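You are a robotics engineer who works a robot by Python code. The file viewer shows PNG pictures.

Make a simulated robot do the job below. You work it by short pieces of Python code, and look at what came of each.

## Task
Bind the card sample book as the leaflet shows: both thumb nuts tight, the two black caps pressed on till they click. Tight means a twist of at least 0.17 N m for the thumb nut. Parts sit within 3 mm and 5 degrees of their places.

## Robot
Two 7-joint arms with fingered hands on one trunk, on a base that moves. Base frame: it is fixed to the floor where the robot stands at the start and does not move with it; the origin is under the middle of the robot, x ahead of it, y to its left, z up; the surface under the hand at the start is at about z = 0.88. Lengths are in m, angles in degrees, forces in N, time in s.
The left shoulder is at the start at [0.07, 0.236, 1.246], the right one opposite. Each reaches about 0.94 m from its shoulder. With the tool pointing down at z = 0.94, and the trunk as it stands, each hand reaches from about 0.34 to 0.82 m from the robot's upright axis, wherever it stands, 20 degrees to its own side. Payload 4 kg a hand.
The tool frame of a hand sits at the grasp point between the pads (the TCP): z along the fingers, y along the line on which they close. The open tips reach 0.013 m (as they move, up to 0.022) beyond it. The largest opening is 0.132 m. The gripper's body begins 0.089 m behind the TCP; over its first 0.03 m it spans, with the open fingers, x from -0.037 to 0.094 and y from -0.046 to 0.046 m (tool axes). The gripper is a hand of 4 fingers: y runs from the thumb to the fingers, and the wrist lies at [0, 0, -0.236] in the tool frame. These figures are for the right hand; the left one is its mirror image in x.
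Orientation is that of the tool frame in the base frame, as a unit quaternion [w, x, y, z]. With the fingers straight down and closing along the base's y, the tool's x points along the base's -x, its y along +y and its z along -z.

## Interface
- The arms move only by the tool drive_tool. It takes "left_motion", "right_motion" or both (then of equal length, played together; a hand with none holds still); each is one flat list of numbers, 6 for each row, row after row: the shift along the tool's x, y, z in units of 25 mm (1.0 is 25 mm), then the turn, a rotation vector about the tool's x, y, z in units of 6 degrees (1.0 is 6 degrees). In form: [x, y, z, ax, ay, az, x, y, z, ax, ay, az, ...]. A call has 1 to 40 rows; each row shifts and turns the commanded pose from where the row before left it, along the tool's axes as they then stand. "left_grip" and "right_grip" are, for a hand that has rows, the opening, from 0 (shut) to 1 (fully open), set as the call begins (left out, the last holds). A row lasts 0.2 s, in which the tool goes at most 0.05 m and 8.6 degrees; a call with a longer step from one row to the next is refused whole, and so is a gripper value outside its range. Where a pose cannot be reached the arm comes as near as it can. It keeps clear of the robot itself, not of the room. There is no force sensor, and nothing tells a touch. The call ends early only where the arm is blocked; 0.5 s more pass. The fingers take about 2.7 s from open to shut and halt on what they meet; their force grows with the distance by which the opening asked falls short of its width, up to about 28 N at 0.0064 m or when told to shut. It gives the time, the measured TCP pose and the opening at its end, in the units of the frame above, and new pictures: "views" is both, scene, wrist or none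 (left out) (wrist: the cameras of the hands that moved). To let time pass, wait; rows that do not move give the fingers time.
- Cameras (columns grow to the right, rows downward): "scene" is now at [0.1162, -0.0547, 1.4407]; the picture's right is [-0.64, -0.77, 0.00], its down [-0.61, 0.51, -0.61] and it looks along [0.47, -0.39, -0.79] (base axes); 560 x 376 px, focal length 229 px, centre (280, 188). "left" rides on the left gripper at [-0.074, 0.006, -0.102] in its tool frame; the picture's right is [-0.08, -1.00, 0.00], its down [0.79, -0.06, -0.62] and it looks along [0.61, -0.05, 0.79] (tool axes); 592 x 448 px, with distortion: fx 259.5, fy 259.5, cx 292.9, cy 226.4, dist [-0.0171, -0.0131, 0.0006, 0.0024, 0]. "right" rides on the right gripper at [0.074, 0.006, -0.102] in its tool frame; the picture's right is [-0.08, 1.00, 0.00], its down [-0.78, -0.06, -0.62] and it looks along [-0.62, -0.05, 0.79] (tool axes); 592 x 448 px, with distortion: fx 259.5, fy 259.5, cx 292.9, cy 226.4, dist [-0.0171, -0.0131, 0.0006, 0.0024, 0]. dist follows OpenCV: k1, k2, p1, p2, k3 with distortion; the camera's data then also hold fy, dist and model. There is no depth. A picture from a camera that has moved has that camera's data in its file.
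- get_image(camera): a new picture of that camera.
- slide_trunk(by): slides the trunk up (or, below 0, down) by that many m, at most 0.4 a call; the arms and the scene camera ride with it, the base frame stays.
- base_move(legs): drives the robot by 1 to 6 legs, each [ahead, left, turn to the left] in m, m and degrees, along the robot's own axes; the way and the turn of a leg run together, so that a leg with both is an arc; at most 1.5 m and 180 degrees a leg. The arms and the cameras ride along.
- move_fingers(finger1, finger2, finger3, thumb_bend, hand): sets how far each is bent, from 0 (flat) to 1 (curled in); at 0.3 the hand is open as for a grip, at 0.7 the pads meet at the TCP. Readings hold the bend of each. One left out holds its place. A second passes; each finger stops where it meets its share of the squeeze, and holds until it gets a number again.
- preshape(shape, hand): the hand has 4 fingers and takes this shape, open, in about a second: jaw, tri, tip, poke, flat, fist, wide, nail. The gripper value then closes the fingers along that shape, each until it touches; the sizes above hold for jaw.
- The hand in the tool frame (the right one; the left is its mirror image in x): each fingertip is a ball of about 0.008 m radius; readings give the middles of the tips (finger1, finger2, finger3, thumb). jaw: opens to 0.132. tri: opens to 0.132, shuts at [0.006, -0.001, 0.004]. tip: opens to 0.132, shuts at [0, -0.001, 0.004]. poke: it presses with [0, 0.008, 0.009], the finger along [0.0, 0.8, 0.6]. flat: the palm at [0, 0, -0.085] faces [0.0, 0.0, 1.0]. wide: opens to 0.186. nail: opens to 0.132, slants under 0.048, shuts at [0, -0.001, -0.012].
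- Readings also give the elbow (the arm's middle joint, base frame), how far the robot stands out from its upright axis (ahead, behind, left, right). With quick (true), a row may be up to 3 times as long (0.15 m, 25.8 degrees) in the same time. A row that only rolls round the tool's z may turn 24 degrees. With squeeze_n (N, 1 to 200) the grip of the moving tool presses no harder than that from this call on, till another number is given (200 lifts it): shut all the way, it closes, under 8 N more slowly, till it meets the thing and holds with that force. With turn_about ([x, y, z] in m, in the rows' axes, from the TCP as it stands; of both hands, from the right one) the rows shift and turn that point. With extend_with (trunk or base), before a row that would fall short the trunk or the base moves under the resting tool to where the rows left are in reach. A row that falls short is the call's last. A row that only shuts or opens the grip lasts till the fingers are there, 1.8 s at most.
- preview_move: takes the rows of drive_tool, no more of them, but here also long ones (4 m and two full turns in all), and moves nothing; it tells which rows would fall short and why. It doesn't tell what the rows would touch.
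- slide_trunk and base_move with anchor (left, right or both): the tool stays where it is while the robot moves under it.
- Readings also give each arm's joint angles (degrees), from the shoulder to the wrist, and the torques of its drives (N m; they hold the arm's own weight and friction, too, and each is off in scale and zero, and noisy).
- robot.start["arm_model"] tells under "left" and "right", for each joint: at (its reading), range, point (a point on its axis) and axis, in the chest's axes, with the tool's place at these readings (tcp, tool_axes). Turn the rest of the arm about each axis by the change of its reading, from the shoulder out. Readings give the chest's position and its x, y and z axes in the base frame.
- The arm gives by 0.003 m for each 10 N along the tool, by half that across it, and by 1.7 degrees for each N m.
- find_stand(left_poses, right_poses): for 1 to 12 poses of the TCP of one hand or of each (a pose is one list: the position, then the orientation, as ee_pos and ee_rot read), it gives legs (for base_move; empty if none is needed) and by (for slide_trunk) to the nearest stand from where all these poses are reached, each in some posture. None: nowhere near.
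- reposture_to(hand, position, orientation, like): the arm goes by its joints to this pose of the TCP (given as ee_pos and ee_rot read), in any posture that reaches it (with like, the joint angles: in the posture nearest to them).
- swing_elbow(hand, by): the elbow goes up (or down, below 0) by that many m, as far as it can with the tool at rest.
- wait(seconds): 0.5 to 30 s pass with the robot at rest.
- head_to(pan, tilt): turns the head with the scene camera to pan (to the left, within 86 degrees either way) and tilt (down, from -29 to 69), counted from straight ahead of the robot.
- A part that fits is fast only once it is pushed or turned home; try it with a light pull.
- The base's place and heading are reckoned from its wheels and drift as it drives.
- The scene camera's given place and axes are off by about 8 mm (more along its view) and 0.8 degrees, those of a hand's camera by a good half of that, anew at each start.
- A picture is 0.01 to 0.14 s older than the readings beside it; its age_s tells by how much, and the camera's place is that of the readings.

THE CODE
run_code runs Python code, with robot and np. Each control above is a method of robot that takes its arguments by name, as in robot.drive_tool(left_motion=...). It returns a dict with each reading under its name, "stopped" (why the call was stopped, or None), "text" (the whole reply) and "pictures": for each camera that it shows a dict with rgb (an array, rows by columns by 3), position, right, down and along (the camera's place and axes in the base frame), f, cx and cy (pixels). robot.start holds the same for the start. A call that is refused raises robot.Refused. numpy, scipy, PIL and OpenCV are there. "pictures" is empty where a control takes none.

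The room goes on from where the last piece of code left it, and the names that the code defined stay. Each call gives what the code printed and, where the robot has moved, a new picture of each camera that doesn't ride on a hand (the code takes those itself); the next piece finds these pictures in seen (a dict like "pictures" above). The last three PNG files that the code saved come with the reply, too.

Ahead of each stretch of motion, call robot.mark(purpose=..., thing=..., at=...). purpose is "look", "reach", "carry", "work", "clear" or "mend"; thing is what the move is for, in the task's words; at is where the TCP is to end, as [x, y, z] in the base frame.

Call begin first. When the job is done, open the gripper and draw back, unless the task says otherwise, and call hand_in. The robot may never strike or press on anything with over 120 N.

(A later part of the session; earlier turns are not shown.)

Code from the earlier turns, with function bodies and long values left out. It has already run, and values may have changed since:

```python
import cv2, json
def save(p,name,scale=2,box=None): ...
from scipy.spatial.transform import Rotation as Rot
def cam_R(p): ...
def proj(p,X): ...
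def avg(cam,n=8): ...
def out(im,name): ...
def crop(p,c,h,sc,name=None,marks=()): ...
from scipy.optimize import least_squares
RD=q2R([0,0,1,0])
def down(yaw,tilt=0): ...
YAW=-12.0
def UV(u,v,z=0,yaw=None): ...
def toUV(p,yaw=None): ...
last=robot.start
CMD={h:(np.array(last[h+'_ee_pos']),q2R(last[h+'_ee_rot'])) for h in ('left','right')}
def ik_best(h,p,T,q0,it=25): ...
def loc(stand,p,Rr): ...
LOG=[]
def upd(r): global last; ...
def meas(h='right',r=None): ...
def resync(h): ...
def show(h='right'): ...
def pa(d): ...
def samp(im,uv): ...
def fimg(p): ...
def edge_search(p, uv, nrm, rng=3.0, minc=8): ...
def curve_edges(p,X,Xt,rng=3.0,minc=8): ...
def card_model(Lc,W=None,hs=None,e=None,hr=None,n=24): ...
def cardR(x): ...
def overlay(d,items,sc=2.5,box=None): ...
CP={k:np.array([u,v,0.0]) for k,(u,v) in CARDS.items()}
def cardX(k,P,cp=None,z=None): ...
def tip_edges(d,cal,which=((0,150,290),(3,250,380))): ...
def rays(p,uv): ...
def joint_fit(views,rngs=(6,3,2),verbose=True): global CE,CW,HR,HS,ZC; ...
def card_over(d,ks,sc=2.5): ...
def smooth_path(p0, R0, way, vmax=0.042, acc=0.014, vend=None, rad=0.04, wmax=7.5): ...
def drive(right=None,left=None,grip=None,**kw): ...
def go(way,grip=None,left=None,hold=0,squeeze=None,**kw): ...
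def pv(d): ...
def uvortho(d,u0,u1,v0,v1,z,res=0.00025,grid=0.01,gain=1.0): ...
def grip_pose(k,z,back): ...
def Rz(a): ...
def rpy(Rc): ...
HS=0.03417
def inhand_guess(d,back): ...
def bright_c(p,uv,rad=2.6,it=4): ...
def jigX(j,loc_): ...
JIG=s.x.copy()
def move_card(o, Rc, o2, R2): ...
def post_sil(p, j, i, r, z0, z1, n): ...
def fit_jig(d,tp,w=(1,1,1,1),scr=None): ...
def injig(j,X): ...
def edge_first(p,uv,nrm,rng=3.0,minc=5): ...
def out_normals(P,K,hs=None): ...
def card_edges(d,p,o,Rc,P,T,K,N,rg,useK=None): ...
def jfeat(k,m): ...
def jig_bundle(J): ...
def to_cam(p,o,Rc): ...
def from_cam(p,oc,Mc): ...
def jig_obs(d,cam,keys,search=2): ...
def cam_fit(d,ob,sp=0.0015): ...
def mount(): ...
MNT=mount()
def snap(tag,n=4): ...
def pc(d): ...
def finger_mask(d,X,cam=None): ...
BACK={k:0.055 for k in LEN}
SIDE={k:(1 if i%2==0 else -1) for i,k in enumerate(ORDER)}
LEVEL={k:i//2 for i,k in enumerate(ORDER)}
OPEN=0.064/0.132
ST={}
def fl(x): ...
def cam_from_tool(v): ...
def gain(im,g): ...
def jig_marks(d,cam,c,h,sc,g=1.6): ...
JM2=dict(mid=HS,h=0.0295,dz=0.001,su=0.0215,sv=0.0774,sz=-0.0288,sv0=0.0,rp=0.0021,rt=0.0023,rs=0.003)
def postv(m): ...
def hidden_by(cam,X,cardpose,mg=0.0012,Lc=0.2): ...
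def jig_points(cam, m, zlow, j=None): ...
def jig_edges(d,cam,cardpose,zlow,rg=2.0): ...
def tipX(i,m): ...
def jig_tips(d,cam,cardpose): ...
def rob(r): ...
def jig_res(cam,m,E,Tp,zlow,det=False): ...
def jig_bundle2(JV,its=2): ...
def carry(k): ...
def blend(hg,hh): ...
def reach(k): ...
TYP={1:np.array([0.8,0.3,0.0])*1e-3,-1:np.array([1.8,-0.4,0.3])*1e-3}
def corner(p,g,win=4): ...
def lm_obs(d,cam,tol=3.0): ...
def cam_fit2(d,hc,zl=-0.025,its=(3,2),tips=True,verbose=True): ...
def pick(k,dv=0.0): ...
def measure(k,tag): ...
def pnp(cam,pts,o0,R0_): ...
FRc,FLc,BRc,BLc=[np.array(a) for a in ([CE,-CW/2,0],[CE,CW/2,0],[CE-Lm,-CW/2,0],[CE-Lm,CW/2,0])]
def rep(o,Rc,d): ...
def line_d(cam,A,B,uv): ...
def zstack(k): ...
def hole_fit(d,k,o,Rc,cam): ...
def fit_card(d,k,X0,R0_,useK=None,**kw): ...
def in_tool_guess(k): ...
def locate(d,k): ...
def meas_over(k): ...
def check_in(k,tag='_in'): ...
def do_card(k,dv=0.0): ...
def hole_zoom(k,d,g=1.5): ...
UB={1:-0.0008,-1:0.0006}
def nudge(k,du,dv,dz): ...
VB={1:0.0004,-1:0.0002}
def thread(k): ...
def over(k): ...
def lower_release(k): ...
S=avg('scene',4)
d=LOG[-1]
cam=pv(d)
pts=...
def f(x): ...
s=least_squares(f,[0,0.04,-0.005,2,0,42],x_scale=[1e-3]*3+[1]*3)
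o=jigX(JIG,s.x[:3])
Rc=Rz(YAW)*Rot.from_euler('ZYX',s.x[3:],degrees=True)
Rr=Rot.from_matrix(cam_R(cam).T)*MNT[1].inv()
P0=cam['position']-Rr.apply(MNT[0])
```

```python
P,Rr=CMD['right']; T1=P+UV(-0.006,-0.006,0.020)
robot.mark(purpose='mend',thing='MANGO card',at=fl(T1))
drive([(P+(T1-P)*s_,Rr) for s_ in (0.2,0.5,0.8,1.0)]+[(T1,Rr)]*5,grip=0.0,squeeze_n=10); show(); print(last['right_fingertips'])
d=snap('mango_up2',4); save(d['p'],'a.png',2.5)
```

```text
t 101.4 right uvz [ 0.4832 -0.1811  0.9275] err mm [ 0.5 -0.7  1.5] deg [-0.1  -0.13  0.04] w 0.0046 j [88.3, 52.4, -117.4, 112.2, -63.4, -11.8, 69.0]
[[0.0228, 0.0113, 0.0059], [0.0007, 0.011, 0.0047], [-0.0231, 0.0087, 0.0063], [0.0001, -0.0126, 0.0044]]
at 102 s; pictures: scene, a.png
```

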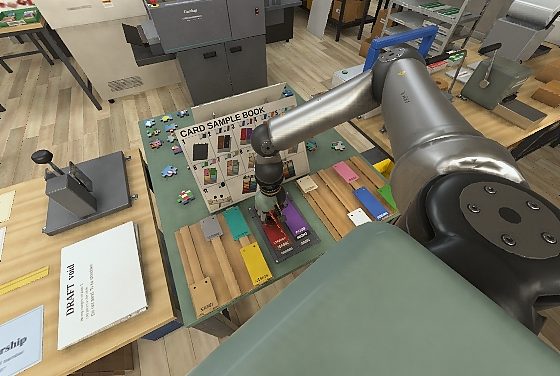

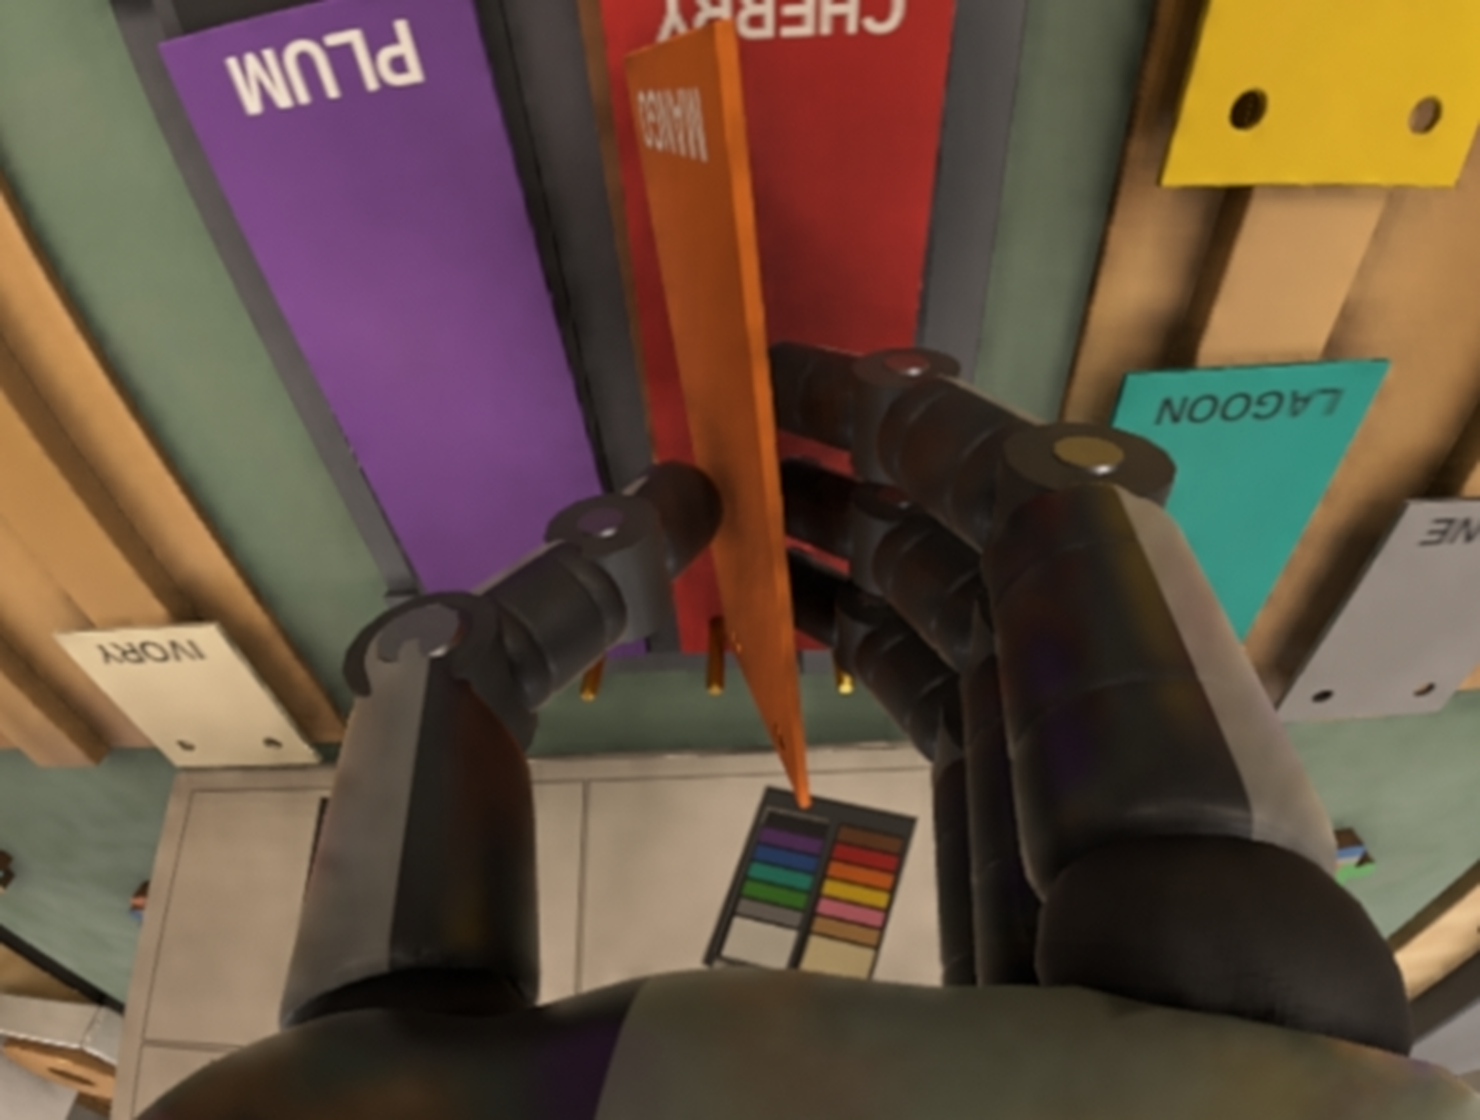

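```python
du=LOG[-1]
P,Rr=CMD['right']; tgt=UV(0.41,-0.006,0.935)
robot.mark(purpose='mend',thing='MANGO card',at=fl(tgt))
a=[(P+UV(-0.001*i,0,0.003*i),Rr) for i in range(1,4)]
b=smooth_path(a[-1][0],Rr,[(P+UV(-0.03,0,0.032),Rr),(tgt+[0,0,0.023],down(-11.6)),(tgt,down(-11.6))],acc=0.008,vmax=0.03,vend=0.004,rad=0.02)
drive(a+b); show(); print(last['right_fingertips'])
dr=snap('mango_rail2',4); save(dr['p'],'a.png',2.5)
out(np.hstack([crop(dr['p'],(275,40),40,9),crop(dr['p'],(305,290),40,9)]),'b.png')
cam=pc(du); P0,R0_=du['cmd']
pts={'FL':(FLc,np.array([801,806])/2.5-0.3),'BR':(BRc,np.array([627,55])/2.5-0.3),'BL':(BLc,np.array([716,17])/2.5-0.3),'hR':(np.array([0,-HS/2,0]),np.array([733,638])/2.5-0.3),'hL':(np.array([0,HS/2,0]),np.array([780,735])/2.5-0.3)}
o,Rc,e=pnp(cam,pts,P0+UV(0.05,0,0),Rz(YAW)*Rot.from_euler('x',70,degrees=True)); print(e); rep(o,Rc,du)
```

```text
t 105.4 right uvz [ 0.4098 -0.0086  0.9347] err mm [-0.2 -2.6 -0.3] deg [0.34 0.04 0.01] w 0.0002 j [85.7, 25.2, -112.4, 114.4, -69.0, -13.4, 99.1]
[[0.0229, 0.0065, 0.0057], [0.0002, 0.006, 0.0052], [-0.0229, 0.0043, 0.005], [0.0002, -0.0093, 0.0026]]
[-0.2  0.3 -0.4  0.   0.2 -0.   1.1  0.4 -0.7 -0.6]
euler [ 2.9  0.1 72.7]
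FR [ 550.4 -189.3  892. ] rel [ 67.7  -8.8 -34. ]
FL [ 549.6 -171.9  947.9] rel [66.9  8.5 21.9]
BR [ 409.8 -196.4  892.2] rel [-72.9 -16.  -33.8]
BL [ 409.  -179.1  948.1] rel [-73.7   1.4  22.1]
  tip in card [-77.3   4.8 -15.2]
  tip in card [-55.2   5.5 -13.6]
  tip in card [-31.5   3.1 -10.8]
  tip in card [-55.6  -1.2   9.1]
at 105 s; pictures: scene, a.png, b.png
```

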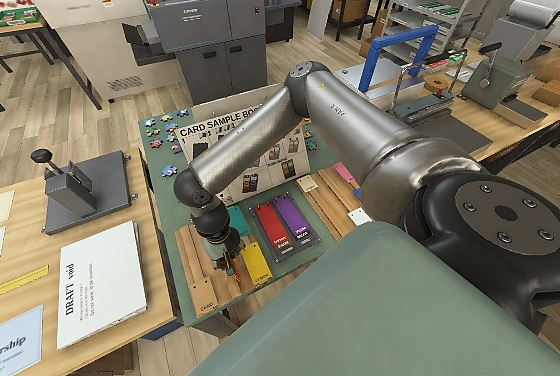

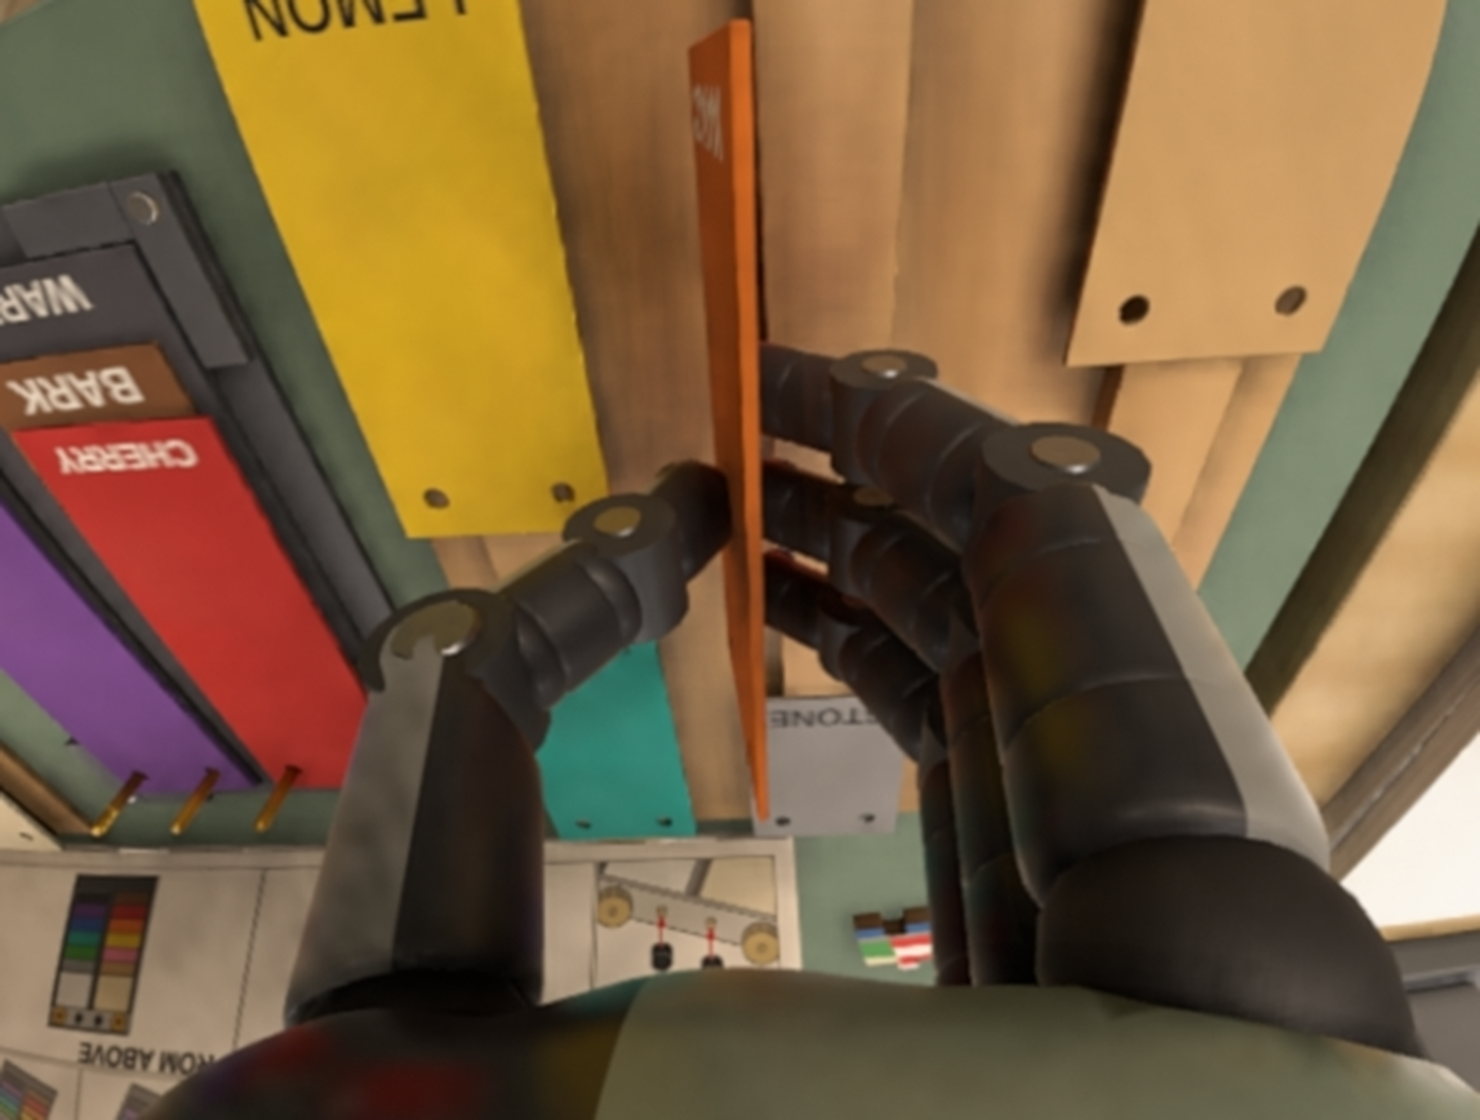

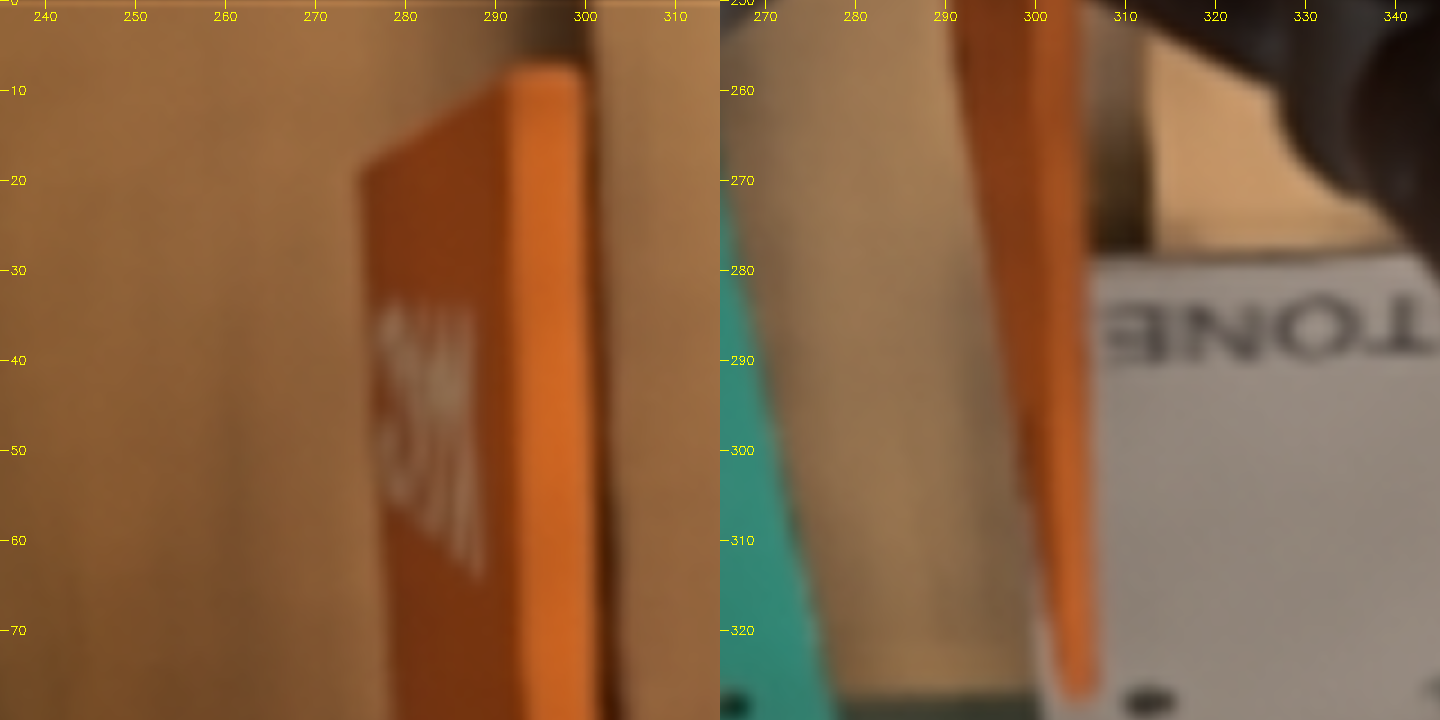

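```python
cam=pc(dr); P0,R0_=dr['cmd']; tips=[P0+R0_.apply(t) for t in dr['st']['right_fingertips']]
def f(x):
    o=P0+x[:3]; Rc=Rz(YAW)*Rot.from_euler('ZYX',x[3:],degrees=True); W=lambda P:o+Rc.apply(P)
    r=[*(proj(cam,W(FLc))-[303,327.7])/0.5,*(proj(cam,W(BRc))-[274.9,19])/0.6,*(proj(cam,W(BLc))-[291.5,7.5])/0.6]
    r+=[line_d(cam,W(FRc),W(BRc),uv)/0.5 for uv in [(278.4,79),(290.3,252)]]
    tc=[Rc.inv().apply(t-o) for t in tips]
    r+=[(tc[3][2]-0.006)/0.0015,(tc[1][2]+0.0085)/0.0015]
    return np.array(r)
s=least_squares(f,np.r_[UV(0.055,0,0),0,0,80],x_scale=[1e-3]*3+[1]*3); print(np.round(s.fun,1))
oM=P0+s.x[:3]; RM=Rz(YAW)*Rot.from_euler('ZYX',s.x[3:],degrees=True); rep(oM,RM,dr)
mid=oM+RM.apply(0.5*(FRc+BRc)); Rt=Rz(YAW)*Rot.from_euler('ZYX',[0.5,0.0,s.x[5]-1],degrees=True)
tg=move_card(mid,RM,UV(0.408,-0.0115,0.8826),Rt); print(np.round(toUV(tg[0]),4),rpy(tg[1]*RD.inv()))
if np.abs(s.fun).max()<3 and 0.91<tg[0][2]<0.925:
    robot.mark(purpose='mend',thing='MANGO card',at=fl(tg[0]))
    go([(tg[0]+[0,0,0.008],tg[1]),tg],acc=0.005,vend=0.002,rad=0.004)
    d=snap('mango_stand2',4); save(d['p'],'a.png',2.5); print(last['right_fingertips'])
```

```text
[ 0.1 -0.  -0.2  0.  -0.   0.  -0.4  0.2  0.1 -0.6]
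euler [-1.6 -0.6 82.1]
FR [477.7 -15.3 901.6] rel [ 67.7  -9.3 -33.4]
FL [477.4  -7.2 959.6] rel [67.4 -1.2 24.6]
BR [337.  -11.4 900.2] rel [-73.   -5.4 -34.8]
BL [336.6  -3.4 958.2] rel [-73.4   2.6  23.2]
  tip in card [-78.6   0.8  -9.1]
  tip in card [-55.9   1.1  -9.3]
  tip in card [-32.7   1.   -8.4]
  tip in card [-55.3   1.6   6.2]
[ 0.4107 -0.0034  0.9165] [-0.99  0.58  2.46]
t 106.5 right uvz [ 0.4099 -0.0054  0.9183] err mm [-0.8 -2.   1.8] deg [ 0.23  0.04 -0.22] w 0.0002 j [85.1, 23.0, -114.5, 111.4, -67.4, -13.0, 96.4]
[[0.0229, 0.0065, 0.0057], [0.0002, 0.006, 0.0052], [-0.0229, 0.0043, 0.005], [0.0002, -0.0093, 0.0026]]
at 107 s; pictures: scene, a.png
```

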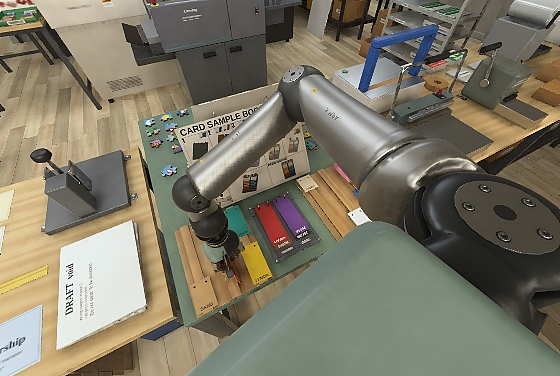

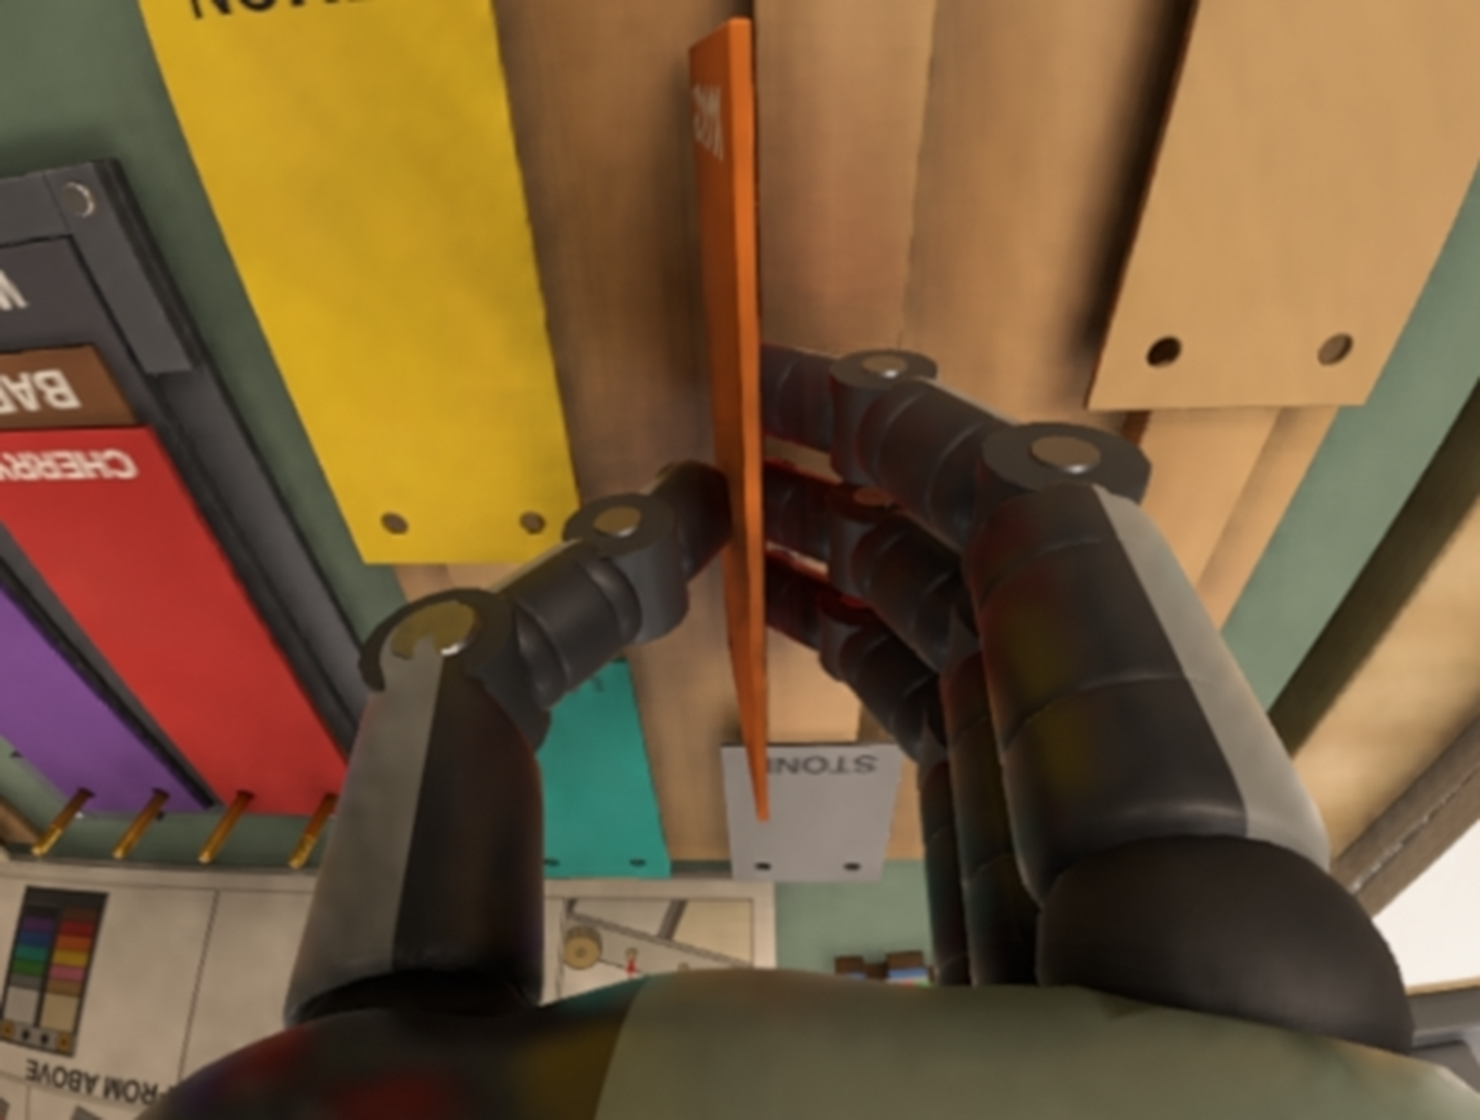

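```python
P,Rr=CMD['right']
drive([(P,Rr)]*3,grip=0.021/0.132); show(); print(last['right_fingertips'])
d=snap('mango_open2',2); im1=cv2.resize(d['p']['rgb'],None,fx=1.5,fy=1.5)
go([(P+UV(0,0.026,0.040),down(-11.6))],acc=0.005,vmax=0.012,vend=0.004,hold=2)
d=snap('mango_laid2',4); out(np.hstack([im1,cv2.resize(d['p']['rgb'],None,fx=1.5,fy=1.5)]),'a.png')
CP['MANGO']=np.array([0.466,0.008,0]); out(locate(d,'MANGO'),'b.png')
```

```text
t 108.3 right uvz [ 0.4111 -0.0048  0.9156] err mm [ 0.4 -1.4 -0.9] deg [ 0.22  0.15 -0.22] w 0.0205 j [85.0, 23.0, -114.5, 111.2, -67.3, -13.1, 96.3]
[[0.0236, 0.0181, 0.0046], [0.0001, 0.0177, 0.0043], [-0.023, 0.0193, 0.0066], [-0.0001, -0.0205, 0.0039]]
t 110.0 right uvz [0.4106 0.0227 0.9566] err mm [-0.2  0.1  0.1] deg [-0.23 -0.02  0.01] w 0.0205 j [88.1, 20.3, -110.3, 112.7, -71.4, -9.7, 102.7]
MANGO at [0.4652 0.0132 0.8948] [0.1  0.17 0.27] expected [0.466 0.008 0.   ] 0.08 [28, 42, 11, 0, 12, 9] [-0.0, -0.0, 0.03, None, -0.11, -0.41] 30.4
at 110 s; pictures: scene, a.png, b.png
```

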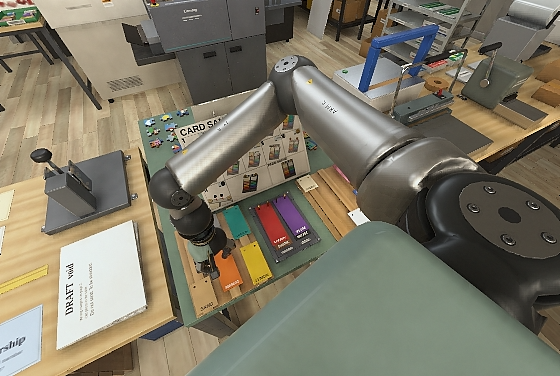

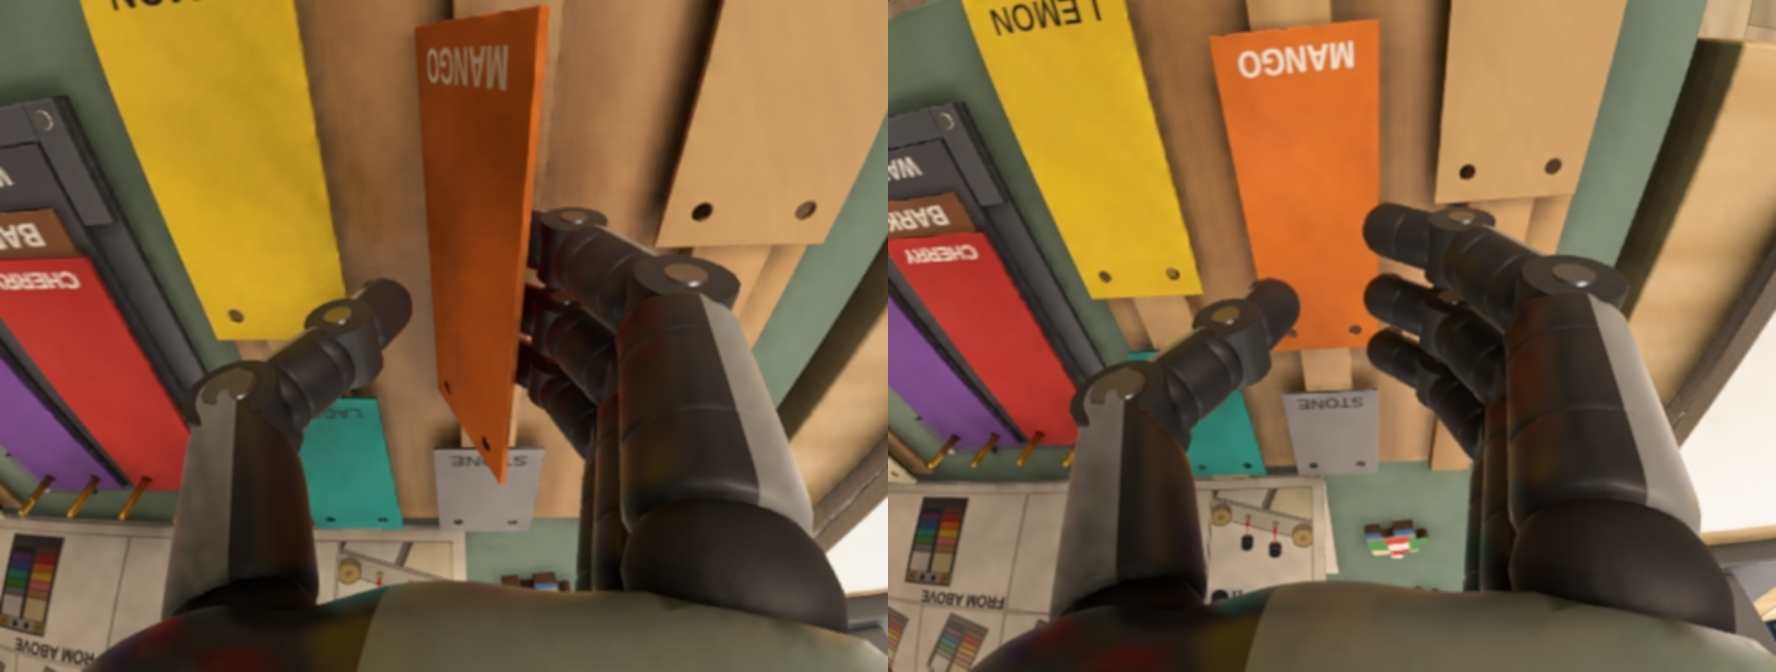

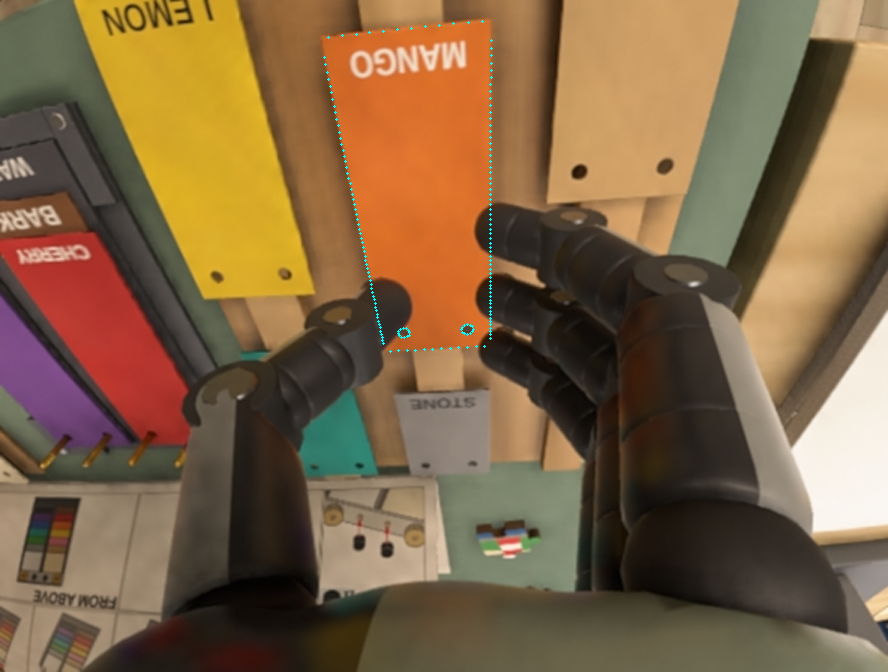

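```python
UB={1:-0.0005,-1:0.0007}
def in_tool_guess(k): return np.array([-BACK[k],-0.0010,0.0051])
def thread(k):
    d=ST[k]['d_over']; o,Rc=from_cam(pv(d),*ST[k]['hb']); q_=injig(JIG,o)
    cor=np.array([UB[SIDE[k]]-0.0003-q_[0],SIDE[k]*HS+VB[SIDE[k]]-q_[1]])*0.9; P,Rr=CMD['right']; P1=P+UV(cor[0],cor[1],0); print('correct',np.round(cor*1e3,1))
    zs=[0.6*q_[2]+0.4*0.0045]*(2 if np.linalg.norm(cor)>0.0006 else 1)+[0.0042,0.0025,0.0008,-0.0012]
    drive([(P1+[0,0,z-q_[2]],Rr) for z in zs]); show()
    return check_in(k)
def check_in(k,tag='_in'):
    hc=ST[k]['hb']; d=snap(k+tag,6)
    o,Rc,inf=fit_card(d,k,*from_cam(pa(d),*hc),rngs=(8,5,3,2),cam=pa(d),useK=(0,1,2),prior=(0.002,0.002,0.004,3,5,1)); h2=to_cam(pa(d),o,Rc)
    dt=MNT[1].apply(h2[0]-hc[0]); print('card shift in tool mm',np.round(dt*1e3,1),rpy(Rc),inf['res'])
    cam_fit2(d,h2,zstack(k)+0.003,verbose=False,tips=False); real=injig(JIG,from_cam(pv(d),*h2)[0]); print('  rigid',np.round(injig(JIG,from_cam(pv(d),*hc)[0])*1e3,1),'real',np.round(real*1e3,1))
    ST[k].update(d_in=d,real=real,dt=dt,ok=abs(dt[2])<0.001 and real[2]<-0.0003 and inf['res']<0.2 and last['right_gripper_width']>0.051)
    out(hole_zoom(k,d,1.2),'b.png')
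    return crop(d['p'],(290,265),160,4)[380:900]
def release(k,lower=0.0):
    if lower>0:
        P,Rr=CMD['right']; n=int(np.ceil(lower/0.003)); drive([(P+[0,0,-lower*(i+1)/n],Rr) for i in range(n)]); show()
    robot.mark(purpose='clear',thing=k+' card',at=fl(CMD['right'][0]+[0,0,0.04]))
    drive([CMD['right']],grip=OPEN); d=snap(k+'_rel'); ST[k]['lies']=False
    try:
        cam_fit2(d,None,zstack(k)+0.003,verbose=False)
        o,Rc,inf=fit_card(d,k,jigX(JIG,[0,SIDE[k]*HS,zstack(k)]),Rz(YAW+JIG[3]),rngs=(3,3,2),useK=(0,1,2),cam=pv(d),prior=(.001,.001,.003,.1,.1,2)); q_=injig(JIG,o); print(k,'lies at',np.round(q_*1e3,1),rpy(Rc),inf['res'],inf['n'],'expected z',round(zstack(k)*1e3,1))
        ST[k]['lies']=abs(q_[2]-zstack(k))<0.0018 and inf['res']<0.2 and inf['n'][2]>=8
    except Exception as ex: print(ex)
    return cv2.resize(d['p']['rgb'],None,fx=2,fy=2,interpolation=cv2.INTER_CUBIC)[:700]
o=ST['MANGO']['o']; CP['MANGO']=np.r_[toUV(o)[:2],rpy(ST['MANGO']['Rc'])[2]]; BACK['MANGO']=0.05
P,Rk=grip_pose('MANGO',0.923,BACK['MANGO']); robot.mark(purpose='mend',thing='MANGO card',at=fl([P[0],P[1],0.899]))
go([(P,Rk)],grip=OPEN,acc=0.005,vend=0.004,hold=1)
locate(snap('MANGO_pre3'),'MANGO'); do_card('MANGO'); print(ST['MANGO']['ok'])
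```

```text
t 111.3 right uvz [0.4144 0.0129 0.9219] err mm [-0.8 -1.3 -1.1] deg [-0.34 -0.04  0.14] w 0.0635 j [84.7, 21.2, -112.6, 109.7, -68.6, -12.9, 98.7]
MANGO at [0.466  0.014  0.8941] [0.04 0.37 0.06] expected [0.4652 0.0132 0.27  ] 0.09 [60, 60, 12, 0, 12, 12] [0.01, -0.0, 0.08, None, 0.07, -0.25] 35.0
t 112.4 right uvz [0.4186 0.0139 0.8987] err mm [ 3.  -0.6  0.3] deg [-0.11 -0.01  0.12] w 0.0632 j [82.2, 20.5, -114.6, 106.2, -65.5, -14.6, 96.1]
grip 0.0539 [[0.0225, 0.0355, 0.005], [0.0001, 0.0357, 0.0047], [-0.0227, 0.0342, 0.0047], [0.0, -0.0376, 0.0027]]
in tool [-0.0479 -0.0016  0.0034] [-0.53  0.05 -0.02] 0.1 [34, 55, 12, 0, 12, 12]
t 116.8 right uvz [ 0.465  -0.1744  0.9282] err mm [-1.4 -0.1 -0.3] deg [-0.01  0.11  0.15] w 0.0535 j [88.4, 52.4, -117.2, 115.4, -64.2, -12.8, 71.8]
  jig {'p0+': (6, -0.1), 'p0-': (6, 0.17), 'p1+': (6, -0.28), 'p1-': (6, -0.21), 'p2+': (19, -0.15), 'p2-': (19, 0.06), 'p3+': (19, -0.11), 'p3-': (3, -0.3), 's0': (16, 0.05), 't0': [-0.2, -0.1], 't1': [-0.3, 0.2], 't2': [-0.2, 0.0]} {'A': [-0.6, -0.0], 'B': [-0.6, 0.0]} dv [ 1.8  1.3 -0.8] sd [0.3  0.31 0.27]
MANGO card in jig mm [-29.6  35.2   6.6] [-0.62  0.38  0.45] in tool [-0.0481 -0.0017  0.0034] 0.08 [39, 53, 12, 0, 12, 12] [0.06, -0.02, -0.0, None, 0.04, 0.14]
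t 118.1 right uvz [ 0.4956 -0.174   0.9263] err mm [-0.2  0.2 -1.6] deg [-0.02  0.23  0.19] w 0.0535 j [91.2, 50.0, -119.6, 110.2, -62.6, -8.8, 69.3]
  jig {'p2+': (19, -0.19), 'p2-': (4, -0.19), 's0': (11, 0.22), 't2': [0.1, -0.5]} {'A': [-0.2, 0.2], 'B': [0.0, 0.1]} dv [0.3 0.9 0.5] sd [0.35 0.35 0.32]
MANGO over: card in jig [ 1.3 35.4  6.4] [-0.57  0.36  0.57] err [ 2.2  1.5 -0.2] 0.07 [0.03, -0.01, 0.04, None, -0.02, 0.07]
correct [-1.9 -0.8]
t 119.7 right uvz [ 0.4962 -0.1752  0.9196] err mm [ 2.3 -0.3 -0.7] deg [-0.01  0.11  0.19] w 0.0535 j [90.3, 49.9, -119.7, 109.7, -61.9, -9.4, 68.8]
card shift in tool mm [ 0.2 -0.1 -0.7] [-0.51 -0.38  0.53] 0.07
  rigid [ 0.8 34.7 -1.4] real [ 0.6 34.5 -0.7]
[ 0.6 34.5 -0.8] [-0.55 -0.43  0.5 ]
True
at 120 s; pictures: scene, b.png, a.png
```

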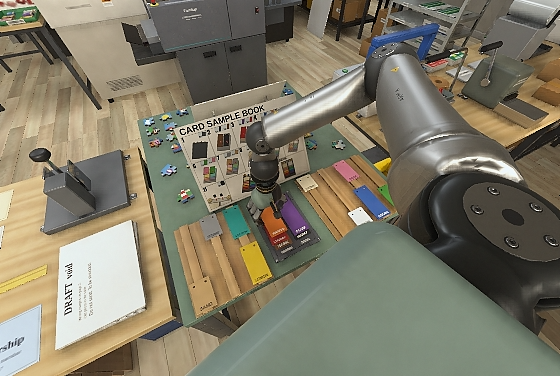

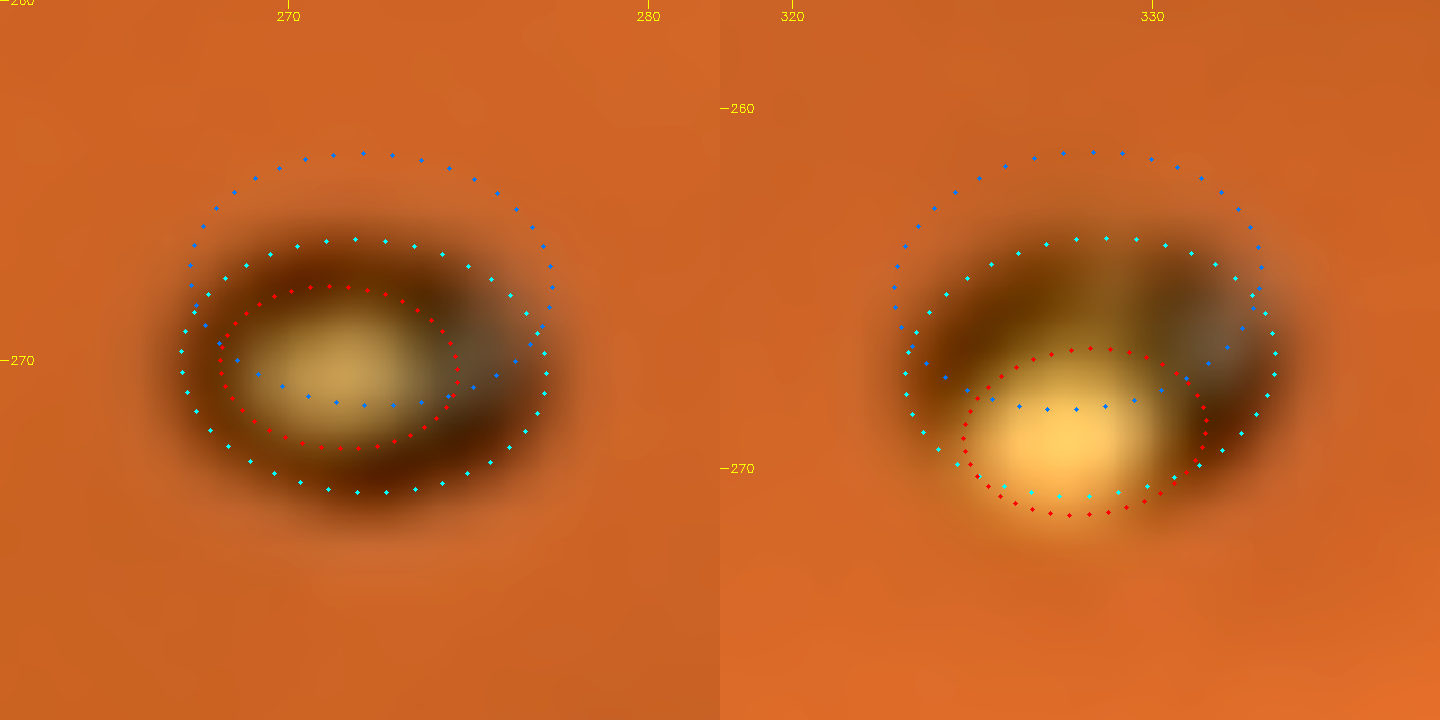

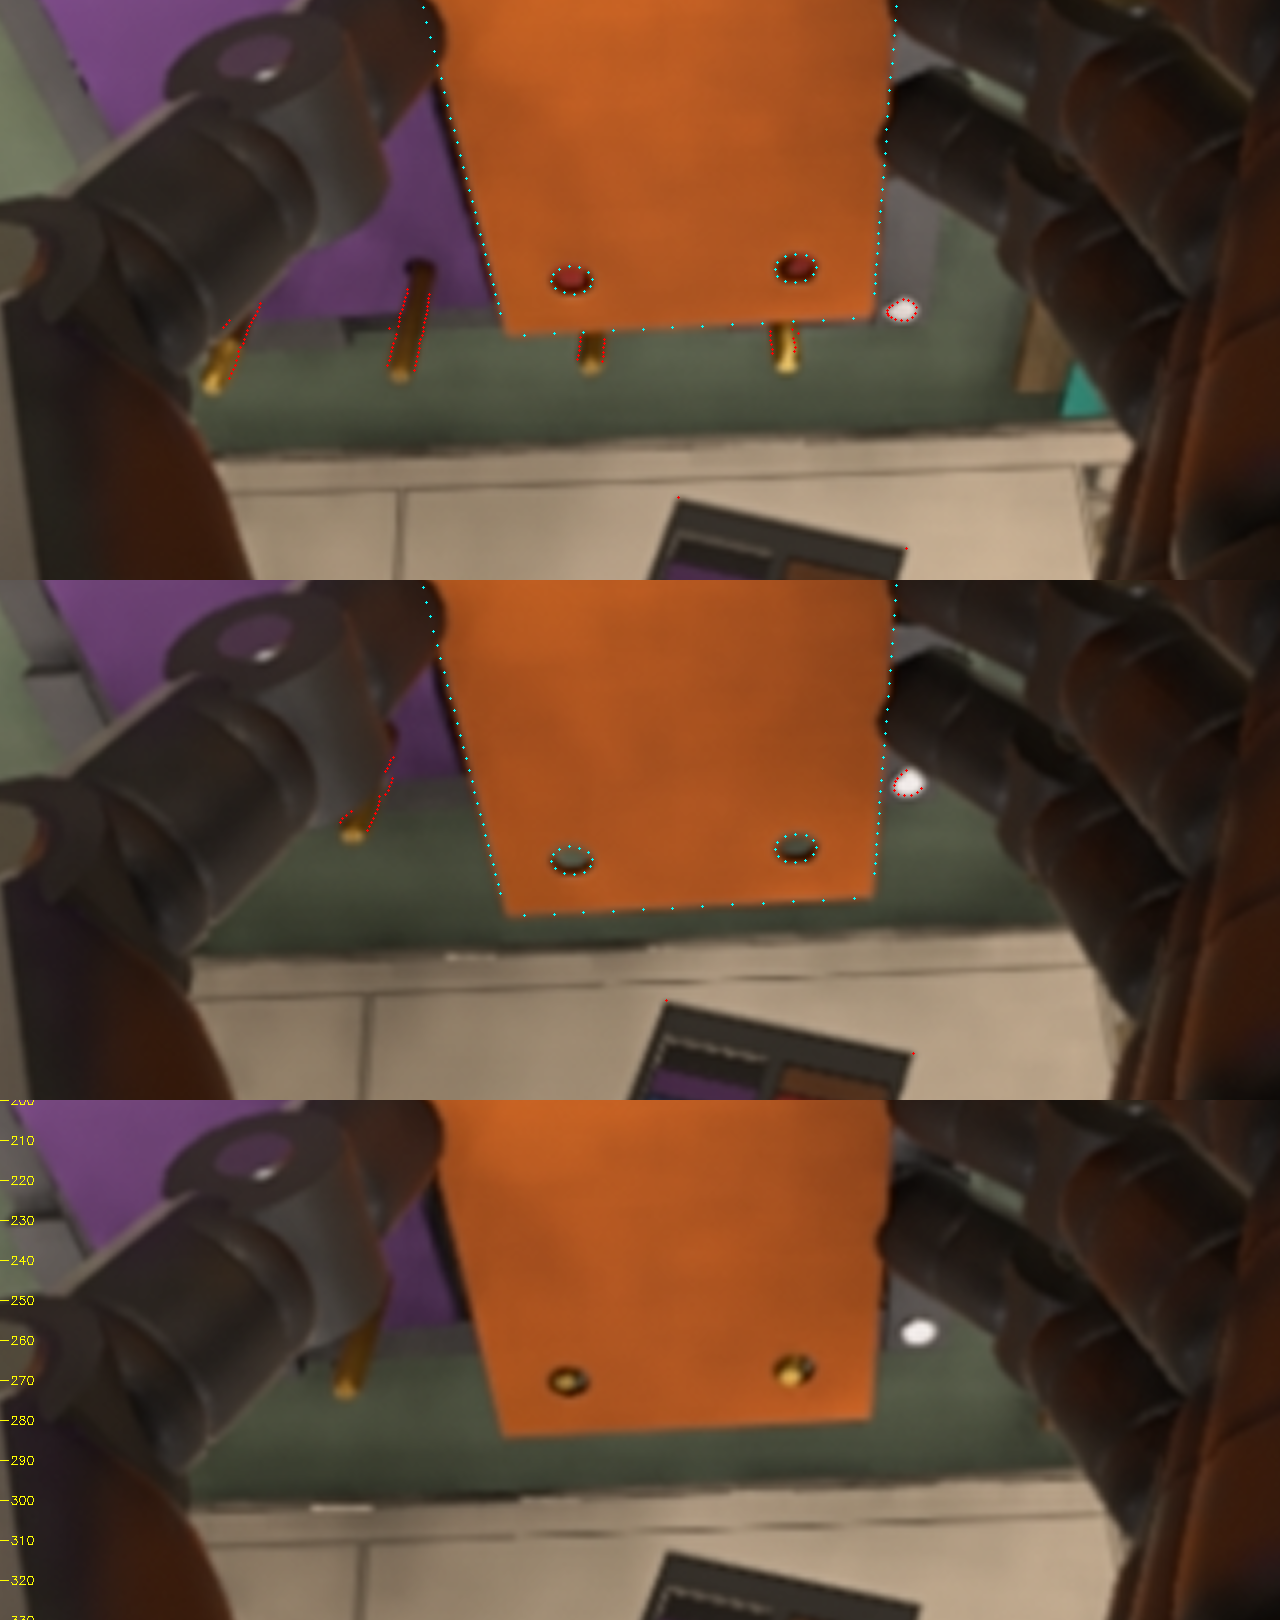

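```python
out(release('MANGO'),'a.png'); print(ST['MANGO']['lies'])
```

```text
MANGO lies at [  0.2  34.  -22.7] [ 0.01 -0.03  0.46] 0.07 [60, 60, 12, 0, 0, 0] expected z -23.5
True
at 121 s; pictures: scene, a.png
```

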